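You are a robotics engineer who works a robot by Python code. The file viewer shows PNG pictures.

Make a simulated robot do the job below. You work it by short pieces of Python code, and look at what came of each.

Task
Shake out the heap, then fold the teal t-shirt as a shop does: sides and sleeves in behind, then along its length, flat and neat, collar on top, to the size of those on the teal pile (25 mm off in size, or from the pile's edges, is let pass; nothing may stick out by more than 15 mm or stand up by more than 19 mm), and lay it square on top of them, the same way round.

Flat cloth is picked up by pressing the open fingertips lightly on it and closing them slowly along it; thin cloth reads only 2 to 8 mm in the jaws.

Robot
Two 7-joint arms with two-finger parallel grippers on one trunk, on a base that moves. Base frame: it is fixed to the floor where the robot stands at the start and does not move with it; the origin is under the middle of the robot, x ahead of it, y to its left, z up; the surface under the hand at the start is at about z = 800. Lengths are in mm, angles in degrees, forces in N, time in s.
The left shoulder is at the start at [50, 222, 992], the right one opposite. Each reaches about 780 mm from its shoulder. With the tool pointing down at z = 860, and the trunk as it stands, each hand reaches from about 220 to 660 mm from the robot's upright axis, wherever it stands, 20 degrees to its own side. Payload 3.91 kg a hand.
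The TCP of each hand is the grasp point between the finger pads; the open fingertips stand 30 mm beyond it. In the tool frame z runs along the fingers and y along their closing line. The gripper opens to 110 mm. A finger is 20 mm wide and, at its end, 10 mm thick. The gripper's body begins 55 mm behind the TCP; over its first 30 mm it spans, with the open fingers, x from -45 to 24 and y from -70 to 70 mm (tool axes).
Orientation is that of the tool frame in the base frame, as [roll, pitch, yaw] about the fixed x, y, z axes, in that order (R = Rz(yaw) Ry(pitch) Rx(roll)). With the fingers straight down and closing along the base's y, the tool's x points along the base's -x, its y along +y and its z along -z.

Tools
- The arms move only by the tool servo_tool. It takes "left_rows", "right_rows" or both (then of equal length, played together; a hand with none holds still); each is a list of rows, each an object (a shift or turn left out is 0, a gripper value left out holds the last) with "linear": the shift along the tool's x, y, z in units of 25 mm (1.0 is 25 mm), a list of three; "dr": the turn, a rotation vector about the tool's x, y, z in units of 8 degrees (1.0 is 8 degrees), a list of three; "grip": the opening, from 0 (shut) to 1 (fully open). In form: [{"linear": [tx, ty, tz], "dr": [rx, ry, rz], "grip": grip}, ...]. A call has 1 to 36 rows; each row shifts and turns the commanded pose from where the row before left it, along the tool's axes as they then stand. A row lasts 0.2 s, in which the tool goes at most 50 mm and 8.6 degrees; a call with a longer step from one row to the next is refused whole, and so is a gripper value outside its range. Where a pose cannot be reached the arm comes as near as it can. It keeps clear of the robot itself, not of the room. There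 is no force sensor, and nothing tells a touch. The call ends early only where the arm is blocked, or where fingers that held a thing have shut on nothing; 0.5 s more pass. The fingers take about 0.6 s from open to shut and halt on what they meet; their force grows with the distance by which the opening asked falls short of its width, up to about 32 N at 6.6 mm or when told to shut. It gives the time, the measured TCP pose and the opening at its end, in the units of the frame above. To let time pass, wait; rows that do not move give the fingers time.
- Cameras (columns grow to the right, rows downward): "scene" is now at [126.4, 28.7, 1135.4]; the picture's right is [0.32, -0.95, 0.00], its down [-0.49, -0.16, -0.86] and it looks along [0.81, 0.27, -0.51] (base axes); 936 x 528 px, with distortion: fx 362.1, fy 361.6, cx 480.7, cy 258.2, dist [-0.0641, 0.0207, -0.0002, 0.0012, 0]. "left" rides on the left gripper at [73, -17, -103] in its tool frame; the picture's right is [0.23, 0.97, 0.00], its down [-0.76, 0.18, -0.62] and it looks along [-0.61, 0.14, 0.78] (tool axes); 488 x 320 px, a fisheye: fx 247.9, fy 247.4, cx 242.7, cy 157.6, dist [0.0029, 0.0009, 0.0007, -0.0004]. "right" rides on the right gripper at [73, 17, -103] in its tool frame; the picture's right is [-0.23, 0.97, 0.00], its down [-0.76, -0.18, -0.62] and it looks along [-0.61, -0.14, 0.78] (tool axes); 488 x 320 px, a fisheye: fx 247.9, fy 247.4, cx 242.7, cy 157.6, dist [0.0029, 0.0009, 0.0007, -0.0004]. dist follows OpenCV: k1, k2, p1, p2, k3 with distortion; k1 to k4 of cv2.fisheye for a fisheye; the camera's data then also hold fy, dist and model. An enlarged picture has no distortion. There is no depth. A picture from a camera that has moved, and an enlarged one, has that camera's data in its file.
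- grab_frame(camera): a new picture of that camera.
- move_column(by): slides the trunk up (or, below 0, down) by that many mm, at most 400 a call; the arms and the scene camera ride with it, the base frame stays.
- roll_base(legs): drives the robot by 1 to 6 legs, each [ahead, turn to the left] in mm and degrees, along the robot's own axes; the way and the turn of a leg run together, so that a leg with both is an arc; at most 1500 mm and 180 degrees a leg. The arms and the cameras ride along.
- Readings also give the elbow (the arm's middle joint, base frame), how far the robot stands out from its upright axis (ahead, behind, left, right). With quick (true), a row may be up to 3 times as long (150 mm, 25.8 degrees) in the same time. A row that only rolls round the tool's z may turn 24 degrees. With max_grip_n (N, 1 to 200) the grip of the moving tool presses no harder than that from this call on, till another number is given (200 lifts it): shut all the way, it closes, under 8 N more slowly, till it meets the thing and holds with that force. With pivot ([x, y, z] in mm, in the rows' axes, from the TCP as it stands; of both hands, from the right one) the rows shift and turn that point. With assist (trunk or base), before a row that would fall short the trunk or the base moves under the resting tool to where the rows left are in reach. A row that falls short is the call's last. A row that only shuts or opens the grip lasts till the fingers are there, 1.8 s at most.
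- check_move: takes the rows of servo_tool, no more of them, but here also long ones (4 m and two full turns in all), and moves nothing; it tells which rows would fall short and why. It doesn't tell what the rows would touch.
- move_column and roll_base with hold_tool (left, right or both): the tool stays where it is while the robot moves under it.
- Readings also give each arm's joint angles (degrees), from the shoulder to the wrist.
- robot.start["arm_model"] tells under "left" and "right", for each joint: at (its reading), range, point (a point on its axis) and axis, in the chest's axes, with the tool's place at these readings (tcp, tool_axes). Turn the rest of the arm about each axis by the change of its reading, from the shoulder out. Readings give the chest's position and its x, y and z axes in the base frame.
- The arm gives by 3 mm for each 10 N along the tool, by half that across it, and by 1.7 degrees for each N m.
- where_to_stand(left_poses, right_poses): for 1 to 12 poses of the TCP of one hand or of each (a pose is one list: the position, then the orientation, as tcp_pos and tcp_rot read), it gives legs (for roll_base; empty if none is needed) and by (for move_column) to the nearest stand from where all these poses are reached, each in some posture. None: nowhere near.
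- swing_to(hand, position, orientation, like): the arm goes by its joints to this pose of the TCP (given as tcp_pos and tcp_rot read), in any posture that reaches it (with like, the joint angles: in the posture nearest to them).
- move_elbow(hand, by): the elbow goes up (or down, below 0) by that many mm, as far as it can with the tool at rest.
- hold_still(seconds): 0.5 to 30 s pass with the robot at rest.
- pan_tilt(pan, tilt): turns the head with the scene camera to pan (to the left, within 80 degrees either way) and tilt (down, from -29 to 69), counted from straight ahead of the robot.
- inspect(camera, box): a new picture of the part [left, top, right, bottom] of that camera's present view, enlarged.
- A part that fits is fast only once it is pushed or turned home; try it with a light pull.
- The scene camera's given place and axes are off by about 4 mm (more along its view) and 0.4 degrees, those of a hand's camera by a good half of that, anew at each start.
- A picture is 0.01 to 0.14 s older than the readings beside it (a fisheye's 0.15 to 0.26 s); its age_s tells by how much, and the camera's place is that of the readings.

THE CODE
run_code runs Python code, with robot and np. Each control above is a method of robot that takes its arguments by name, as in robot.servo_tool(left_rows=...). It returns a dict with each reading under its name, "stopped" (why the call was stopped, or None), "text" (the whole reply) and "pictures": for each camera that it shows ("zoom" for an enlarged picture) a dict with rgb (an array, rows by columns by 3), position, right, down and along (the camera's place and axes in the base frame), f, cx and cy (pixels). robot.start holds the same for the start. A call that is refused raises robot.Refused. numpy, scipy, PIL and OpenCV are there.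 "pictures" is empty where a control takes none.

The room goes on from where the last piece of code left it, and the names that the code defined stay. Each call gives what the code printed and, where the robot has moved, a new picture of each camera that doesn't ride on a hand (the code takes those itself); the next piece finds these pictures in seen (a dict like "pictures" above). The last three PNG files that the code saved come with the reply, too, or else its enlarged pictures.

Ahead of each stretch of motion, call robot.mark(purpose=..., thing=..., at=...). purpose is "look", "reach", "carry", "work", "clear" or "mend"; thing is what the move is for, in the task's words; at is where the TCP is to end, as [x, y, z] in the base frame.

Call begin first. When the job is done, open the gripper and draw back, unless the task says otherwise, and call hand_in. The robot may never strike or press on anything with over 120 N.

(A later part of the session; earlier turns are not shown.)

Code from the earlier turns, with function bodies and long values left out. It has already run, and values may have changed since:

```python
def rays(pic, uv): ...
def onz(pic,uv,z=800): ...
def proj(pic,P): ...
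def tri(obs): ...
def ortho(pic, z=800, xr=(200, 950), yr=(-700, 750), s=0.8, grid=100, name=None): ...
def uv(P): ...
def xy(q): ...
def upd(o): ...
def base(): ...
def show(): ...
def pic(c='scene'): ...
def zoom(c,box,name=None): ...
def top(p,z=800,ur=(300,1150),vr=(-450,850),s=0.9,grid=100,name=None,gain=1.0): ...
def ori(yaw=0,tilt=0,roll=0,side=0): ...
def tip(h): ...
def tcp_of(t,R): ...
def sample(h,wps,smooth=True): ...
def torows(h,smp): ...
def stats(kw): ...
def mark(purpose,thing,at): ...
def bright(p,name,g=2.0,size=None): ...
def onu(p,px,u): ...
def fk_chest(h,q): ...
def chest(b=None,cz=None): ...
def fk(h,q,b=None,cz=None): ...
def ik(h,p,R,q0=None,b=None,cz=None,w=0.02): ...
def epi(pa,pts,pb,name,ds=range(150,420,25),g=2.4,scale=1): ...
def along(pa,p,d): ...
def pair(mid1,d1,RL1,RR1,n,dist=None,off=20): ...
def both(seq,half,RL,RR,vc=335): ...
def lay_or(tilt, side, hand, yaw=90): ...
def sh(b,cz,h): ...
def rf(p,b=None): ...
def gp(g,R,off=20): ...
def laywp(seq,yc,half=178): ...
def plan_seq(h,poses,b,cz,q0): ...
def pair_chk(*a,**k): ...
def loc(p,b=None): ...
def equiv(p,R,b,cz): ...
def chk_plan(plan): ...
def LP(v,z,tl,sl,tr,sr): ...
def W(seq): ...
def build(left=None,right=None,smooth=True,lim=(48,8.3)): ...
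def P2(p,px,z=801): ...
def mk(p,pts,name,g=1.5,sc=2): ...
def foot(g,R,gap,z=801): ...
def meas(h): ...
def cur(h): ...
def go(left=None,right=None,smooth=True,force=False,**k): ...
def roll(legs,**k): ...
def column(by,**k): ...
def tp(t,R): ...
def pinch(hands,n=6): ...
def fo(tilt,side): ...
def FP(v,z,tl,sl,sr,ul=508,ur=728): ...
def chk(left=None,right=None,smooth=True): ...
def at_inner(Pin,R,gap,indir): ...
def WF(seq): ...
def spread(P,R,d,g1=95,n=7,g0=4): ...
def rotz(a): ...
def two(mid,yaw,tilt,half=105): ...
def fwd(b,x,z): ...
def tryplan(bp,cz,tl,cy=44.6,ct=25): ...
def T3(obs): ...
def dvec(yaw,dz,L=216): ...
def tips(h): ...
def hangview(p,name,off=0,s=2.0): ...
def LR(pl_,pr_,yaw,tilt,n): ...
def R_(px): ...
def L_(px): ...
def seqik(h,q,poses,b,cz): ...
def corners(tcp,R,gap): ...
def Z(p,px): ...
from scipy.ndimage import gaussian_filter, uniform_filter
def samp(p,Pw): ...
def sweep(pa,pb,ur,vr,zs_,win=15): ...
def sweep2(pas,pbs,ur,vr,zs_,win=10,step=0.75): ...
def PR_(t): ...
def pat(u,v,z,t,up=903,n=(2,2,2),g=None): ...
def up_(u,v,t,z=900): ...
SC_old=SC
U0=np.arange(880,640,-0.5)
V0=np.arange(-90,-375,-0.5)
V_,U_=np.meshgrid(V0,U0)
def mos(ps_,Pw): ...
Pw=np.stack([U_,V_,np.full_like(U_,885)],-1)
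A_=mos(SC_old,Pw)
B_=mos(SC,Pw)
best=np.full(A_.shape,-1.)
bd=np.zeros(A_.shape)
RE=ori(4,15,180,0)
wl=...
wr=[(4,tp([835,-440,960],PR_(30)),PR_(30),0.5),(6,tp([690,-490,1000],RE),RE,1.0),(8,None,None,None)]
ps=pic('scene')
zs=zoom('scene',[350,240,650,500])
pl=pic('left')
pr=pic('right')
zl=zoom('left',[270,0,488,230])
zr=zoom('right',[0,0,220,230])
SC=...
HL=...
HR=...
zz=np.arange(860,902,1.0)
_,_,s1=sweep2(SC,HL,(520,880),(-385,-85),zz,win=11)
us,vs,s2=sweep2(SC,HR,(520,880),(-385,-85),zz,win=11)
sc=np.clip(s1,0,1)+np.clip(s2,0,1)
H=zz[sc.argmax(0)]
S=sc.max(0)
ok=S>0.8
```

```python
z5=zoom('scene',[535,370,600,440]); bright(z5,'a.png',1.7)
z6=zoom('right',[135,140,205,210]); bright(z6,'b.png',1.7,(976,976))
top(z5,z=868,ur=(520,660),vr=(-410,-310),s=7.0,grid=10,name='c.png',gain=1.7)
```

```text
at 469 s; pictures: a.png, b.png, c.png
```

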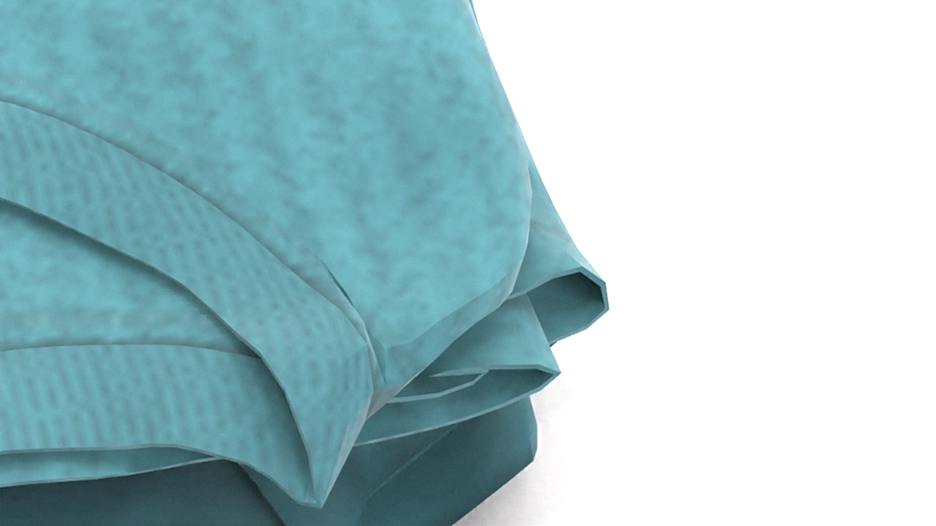

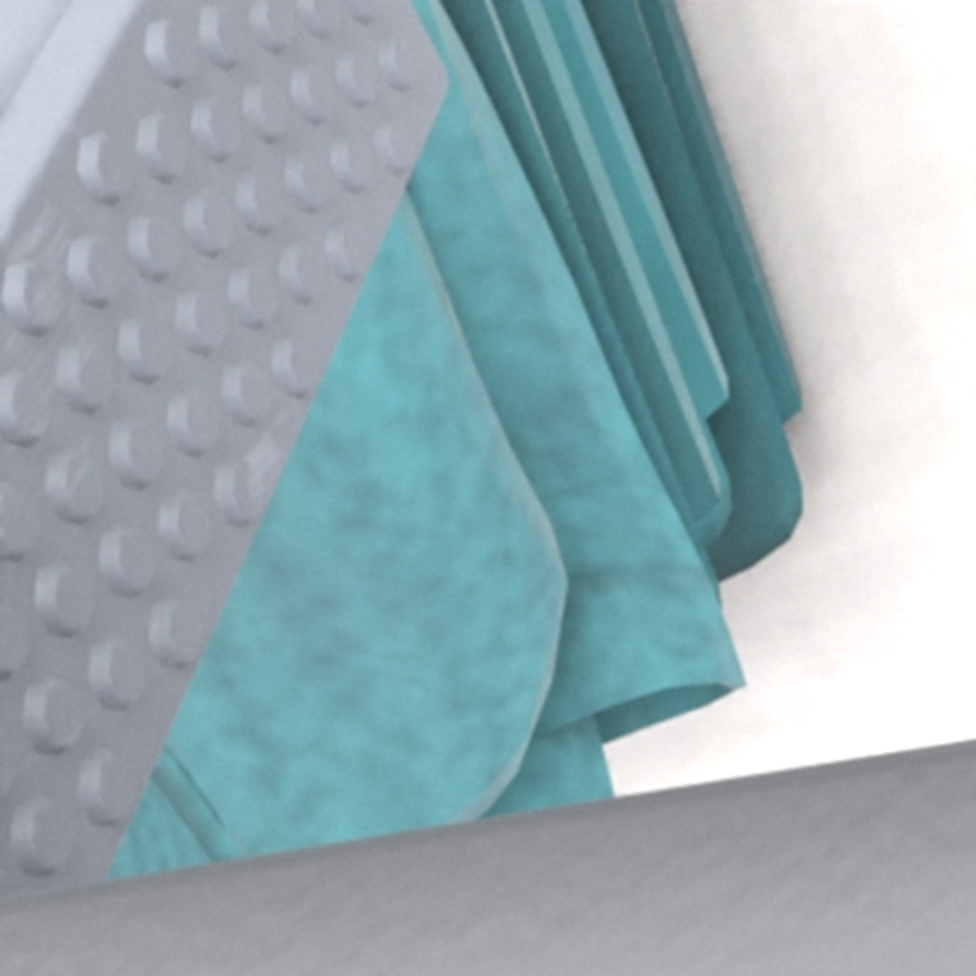

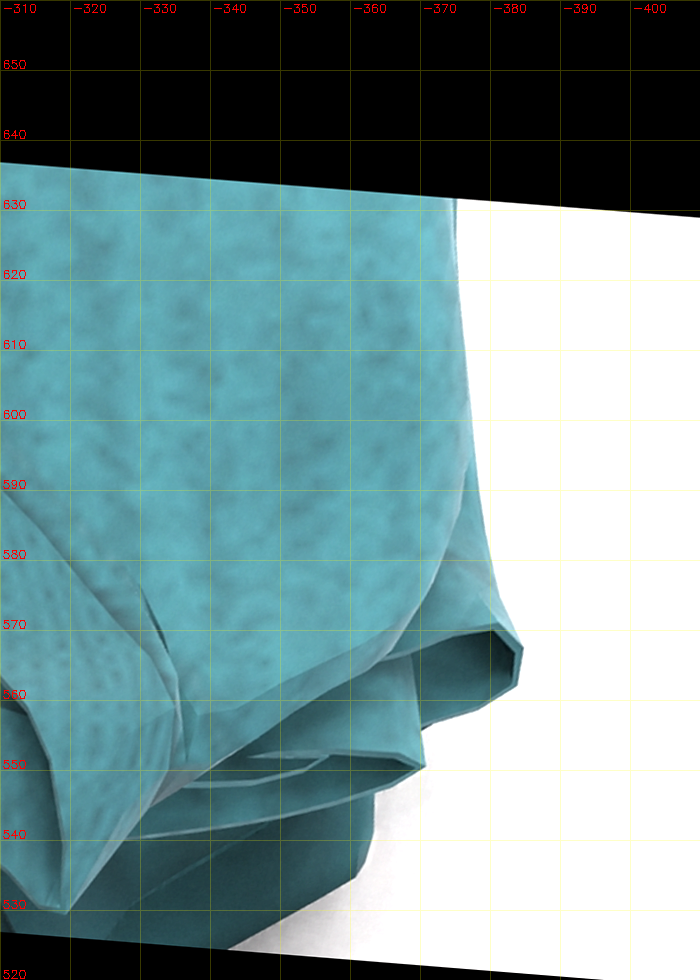

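```python
T1=ori(-23,0,180,9); T2=ori(-23,0,180,14)
nn=np.array([np.sin(np.radians(23)),np.cos(np.radians(23)),0])
P0=np.array([581.,-345,867.0]); P1=P0-6.5*nn
print(corners(at_inner(P0,T1,50,nn),T1,50).round(1)); print(corners(at_inner(P1,T2,25,nn),T2,25).round(1))
mark('mend','teal t-shirt: tuck in the hem corner',at_inner(P1,T2,25,nn))
go(right=[(7,at_inner(P0+[0,0,38],T1,50,nn),T1,50/110),(3,at_inner(P0,T1,50,nn),T1,None)])
go(right=[(5,at_inner(P1,T2,25,nn),T2,(50/110,25/110))],smooth=False)
z5=zoom('scene',[535,370,600,440]); bright(z5,'a.png',1.7)
z6=zoom('right',[170,50,340,190]); bright(z6,'b.png',1.6,(976,976))
```

```text
[[ 571.8 -341.1  867. ]
 [ 590.2 -348.9  867. ]
 [ 575.7 -332.   868.6]
 [ 594.1 -339.8  868.6]
 [ 552.5 -386.6  859.2]
 [ 570.9 -394.4  859.2]
 [ 548.6 -395.6  857.6]
 [ 567.  -403.5  857.6]]
[[ 569.3 -347.1  867. ]
 [ 587.7 -354.9  867. ]
 [ 573.  -338.1  869.4]
 [ 591.5 -346.   869.4]
 [ 559.8 -369.4  861. ]
 [ 578.2 -377.2  861. ]
 [ 556.  -378.3  858.5]
 [ 574.4 -386.2  858.5]]
right meas-cmd [-0.2 -0.1  0.5]
left uvz [ 651.7   15.2 1028.6] rot [179.7, -15.3, -9.6] gap 110.0 q [80.8, 61.6, -84.2, 118.2, -108.7, 83.4, 65.9] elb [ 443.8  253.9 1213. ]
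right uvz [ 569.3 -372.1  893.2] rot [-170.9, 0.1, -36.7] gap 50.2 q [79.4, 44.3, -108.6, 111.7, -107.5, 60.0, 90.1] elb [ 438.6 -638.9 1189. ]
base [ 199.3 -204.4   -4.5] chest z 1236.8 t 471.4 out [500.0, 290.0, 540.0, 480.0] head [-0.1, 40.1]
right meas-cmd [ 0.3  0.3 -0.1]
left uvz [ 651.4   15.4 1028.5] rot [179.6, -15.3, -9.6] gap 110.0 q [80.8, 61.7, -84.2, 118.2, -108.7, 83.4, 65.9] elb [ 443.8  253.9 1213. ]
right uvz [ 571.2 -368.6  893. ] rot [-165.8, -0.2, -36.8] gap 23.8 q [77.8, 46.8, -107.7, 112.8, -109.0, 55.1, 89.1] elb [ 427.7 -648.8 1185. ]
base [ 199.3 -204.5   -4.5] chest z 1236.7 t 472.7 out [500.0, 290.0, 540.0, 490.0] head [-0.1, 40.1]
at 473 s; pictures: scene, a.png, b.png
```

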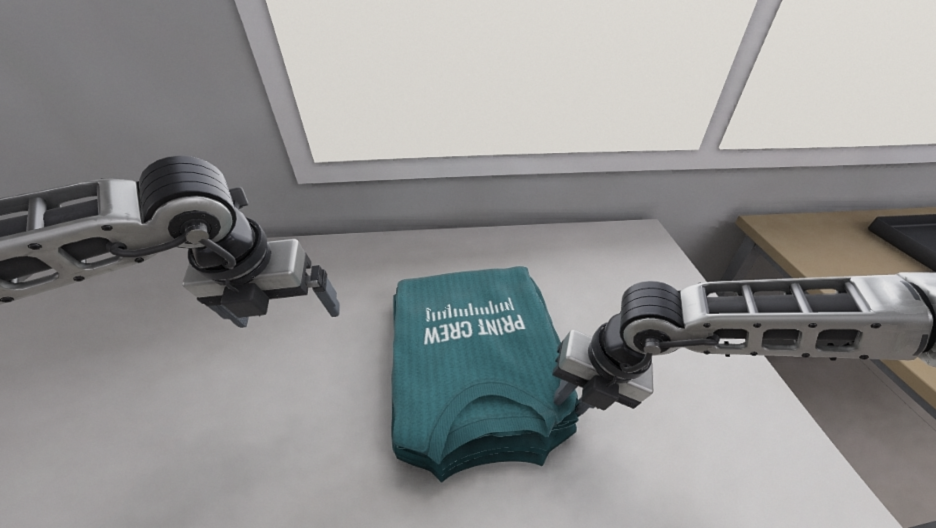

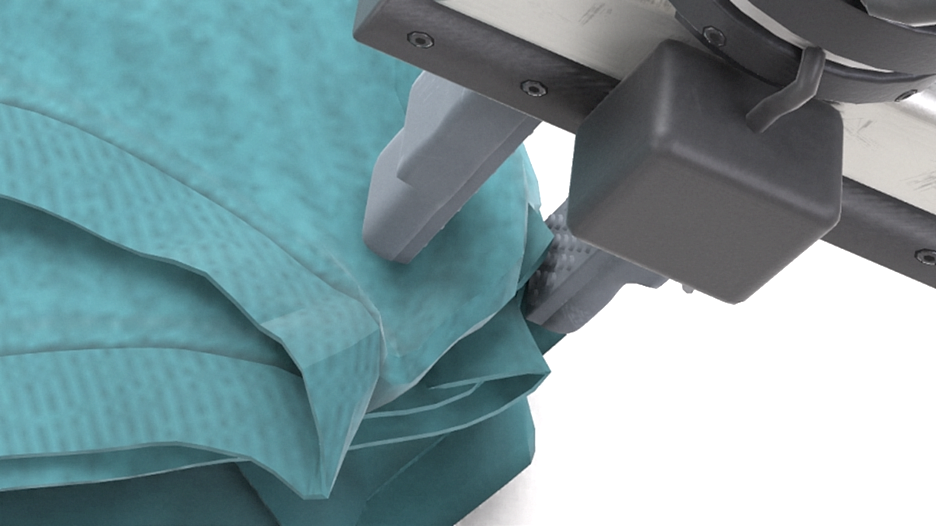

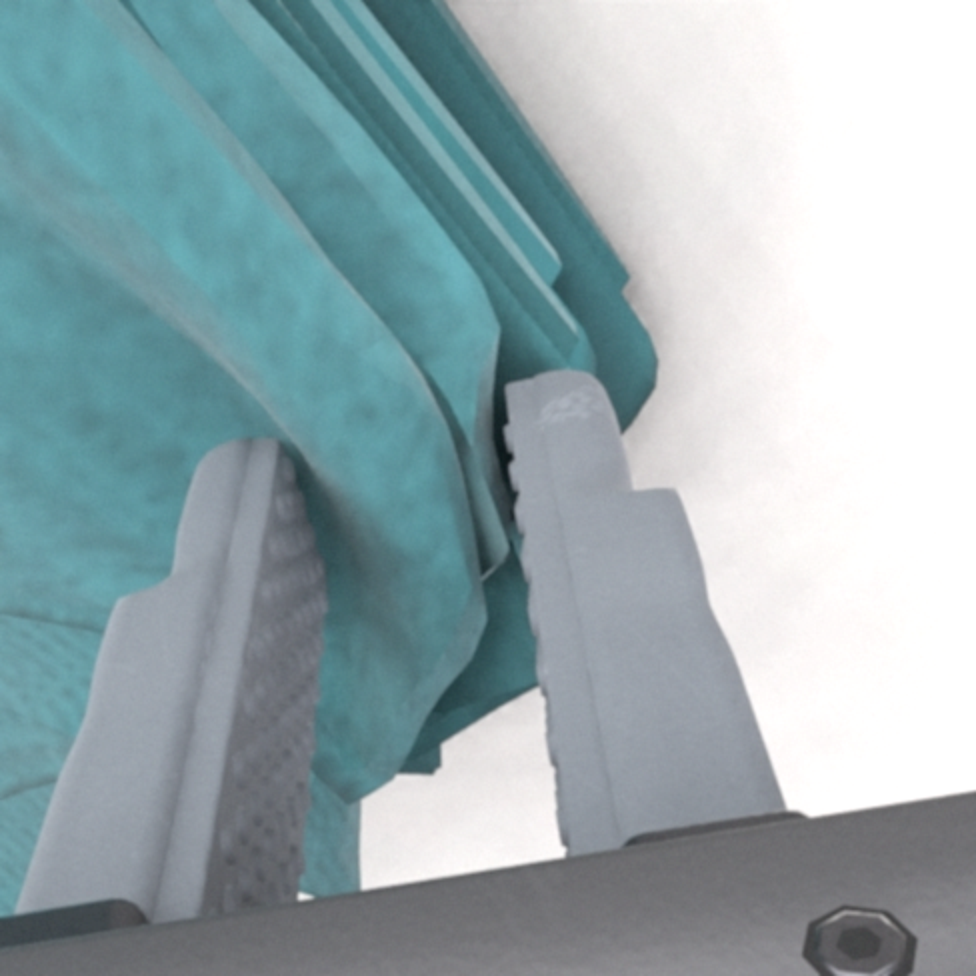

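```python
mark('clear','teal t-shirt: hands clear of the pile',tp([640,-470,990],RE))
go(right=[(2,at_inner(P1+[0,0,1],T2,42,nn),T2,(25/110,42/110)),(2,at_inner(P1+[0,-2,32],T2,46,nn),T2,46/110)],smooth=False)
go(right=[(6,tp([625,-460,985],ori(-5,12,180,6)),ori(-5,12,180,6),1.0)])
z5=zoom('scene',[535,370,600,440]); bright(z5,'a.png',1.7)
pr=pic('right'); bright(pr,'b.png',1.5,(976,640))
top(z5,z=868,ur=(520,660),vr=(-410,-310),s=7.0,grid=10,name='c.png',gain=1.7)
```

```text
right meas-cmd [-0.9 -0.6 -1.2]
left uvz [ 651.6   15.3 1028.6] rot [179.7, -15.3, -9.6] gap 110.0 q [80.8, 61.7, -84.2, 118.2, -108.7, 83.4, 65.9] elb [ 443.8  253.9 1213. ]
right uvz [ 566.  -380.8  921.3] rot [-166.4, 0.5, -37.3] gap 45.9 q [80.8, 50.5, -105.9, 116.4, -105.0, 58.8, 87.6] elb [ 416.3 -660.9 1199. ]
base [ 199.3 -204.4   -4.5] chest z 1236.7 t 473.9 out [500.0, 290.0, 540.0, 500.0] head [-0.1, 40.1]
right meas-cmd [-0.2 -0.5 -1. ]
left uvz [ 651.7   15.3 1028.4] rot [179.7, -15.3, -9.6] gap 110.0 q [81.0, 61.7, -84.1, 118.3, -108.5, 83.5, 65.9] elb [ 443.8  253.9 1212. ]
right uvz [ 618.4 -463.1 1013.2] rot [-174.2, -11.6, -19.1] gap 109.8 q [95.2, 58.9, -103.6, 114.3, -97.9, 69.3, 57.0] elb [ 383.3 -685.6 1246. ]
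base [ 199.3 -204.4   -4.5] chest z 1235.2 t 475.6 out [510.0, 290.0, 540.0, 530.0] head [-0.1, 40.1]
at 476 s; pictures: scene, a.png, b.png, c.png
```

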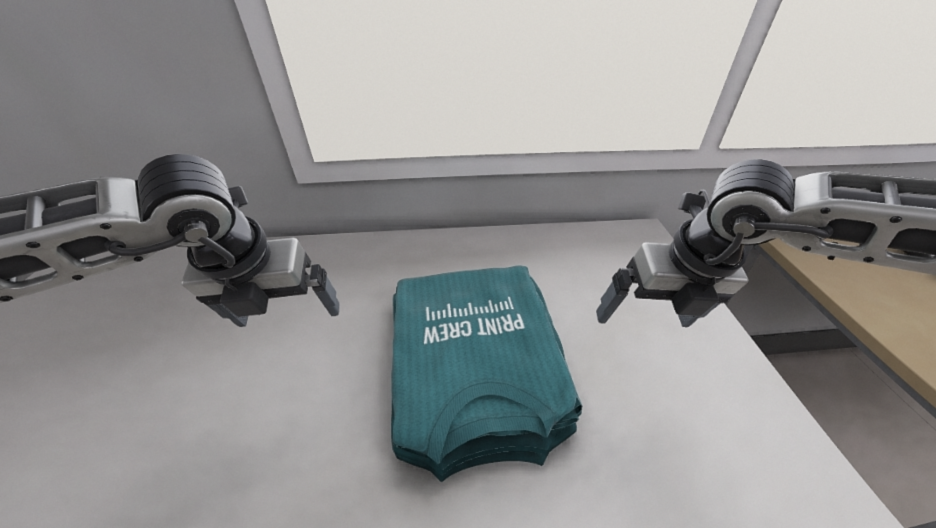

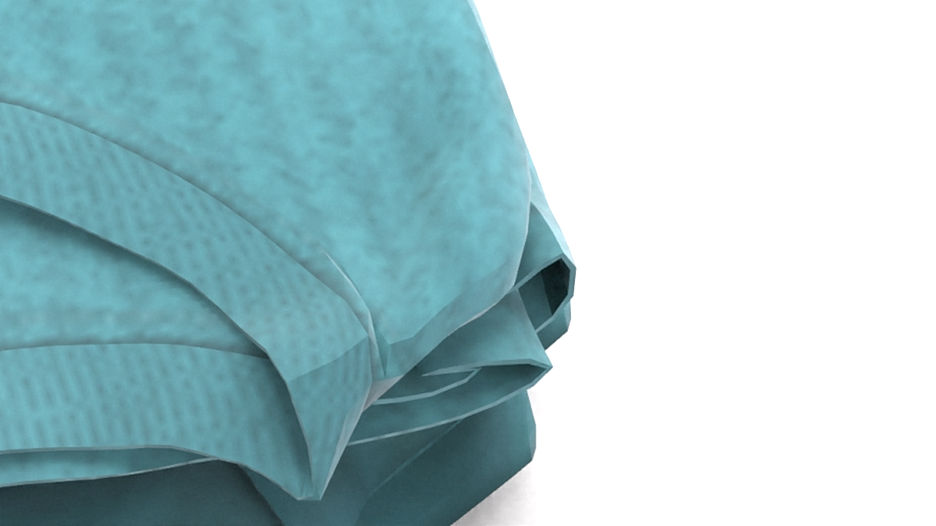

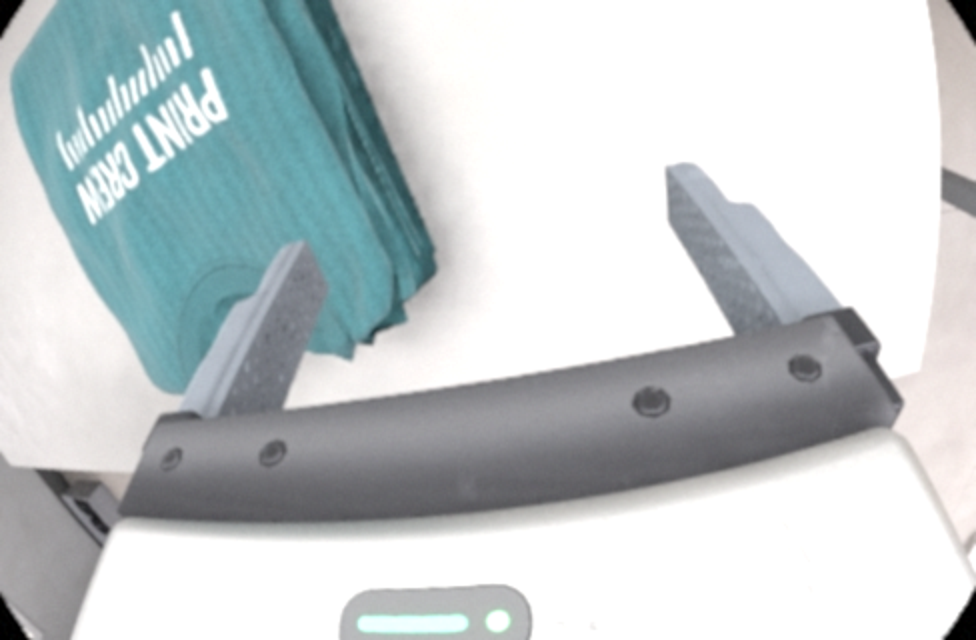

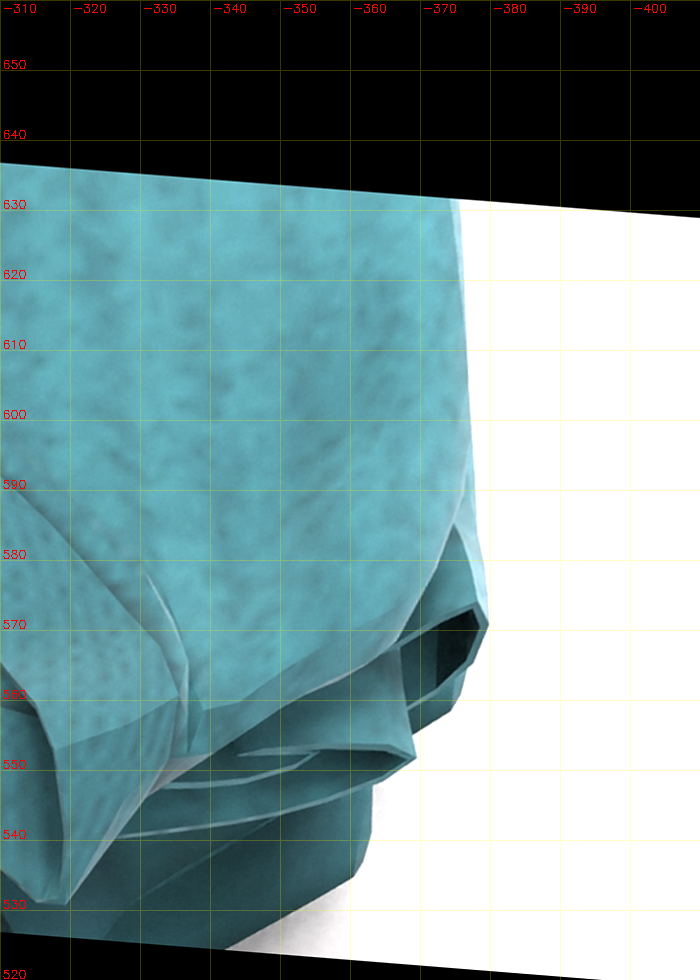

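```python
z6=zoom('right',[150,115,230,195]); bright(z6,'a.png',1.7,(976,976))
zs=zoom('scene',[350,240,650,500]); bright(zs,'b.png',1.6)
zl=zoom('left',[370,160,450,240]); bright(zl,'c.png',1.4,(976,976))
```

```text
at 476 s; pictures: a.png, b.png, c.png
```

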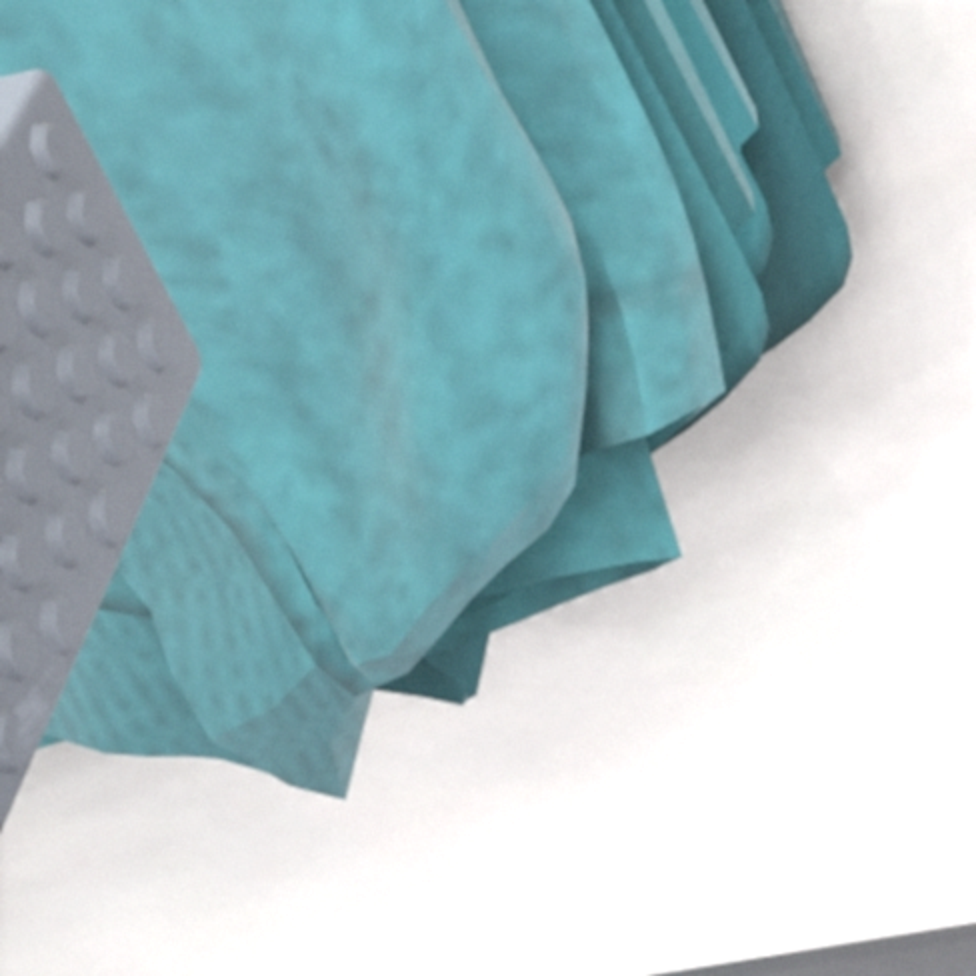

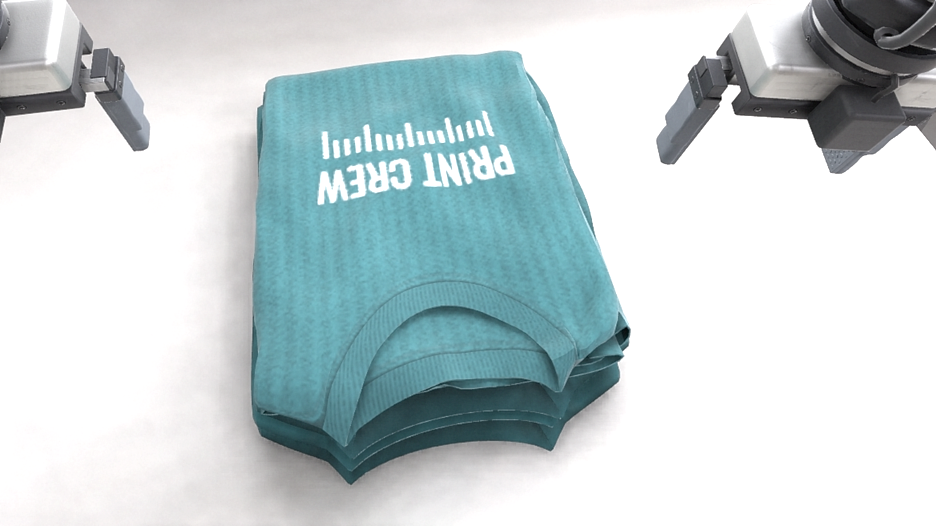

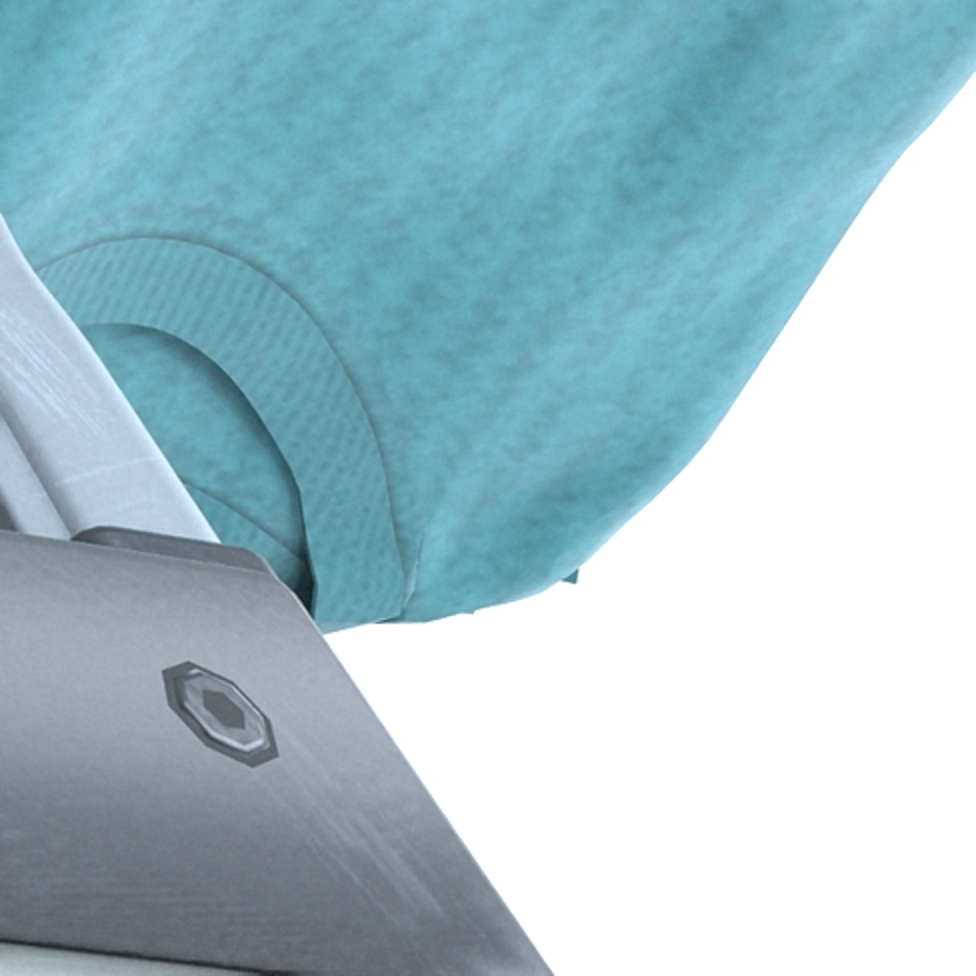

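```python
pts={}
for nm,a,b in [('necktip',(318,499),(345,797)),('neckbase',(372,385),(372,690)),('kink',(287,380),(220,740)),('sh1',(515,285),(572,488)),('sh2',(530,200),(585,280)),('inner',(552,366),(680,555)),('outer',(575,268),(724,390)),('outer top',(563,258),(648,435))]:
    r=T3([(z5,a),Z(z6,b)]); pts[nm]=r[0]; print(nm,r)
def dseg(p,a,b):
    p,a,b=[x[:2] for x in (p,a,b)]; t=np.clip((p-a)@(b-a)/((b-a)@(b-a)),0,1); return np.linalg.norm(p-a-t*(b-a))
for k in ['inner','outer']: print(k,min(dseg(pts[k],pts['necktip'],pts['sh1']),dseg(pts[k],pts['sh1'],pts['sh2'])))
```

```text
necktip (array([ 529. , -319.4,  870.3]), array([1.2, 1.2]))
neckbase (array([ 545.5, -332.9,  877.3]), array([1.7, 1.7]))
kink (array([ 545.5, -316.1,  882.2]), array([1.6, 1.6]))
sh1 (array([ 563.2, -365. ,  876.6]), array([1.1, 1.1]))
sh2 (array([ 583. , -373.8,  872.1]), array([0.5, 0.5]))
inner (array([ 550.1, -369.9,  869.6]), array([1.4, 1.4]))
outer (array([ 568.2, -380.9,  869.5]), array([2.4, 2.4]))
outer top (array([ 567.5, -375.7,  877.3]), array([1.2, 1.2]))
inner 13.420000000000002
outer 12.498911292794816
at 476 s; pictures: none, as the robot has not moved
```

Request:
hand_in()

```text
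Handed in.
```

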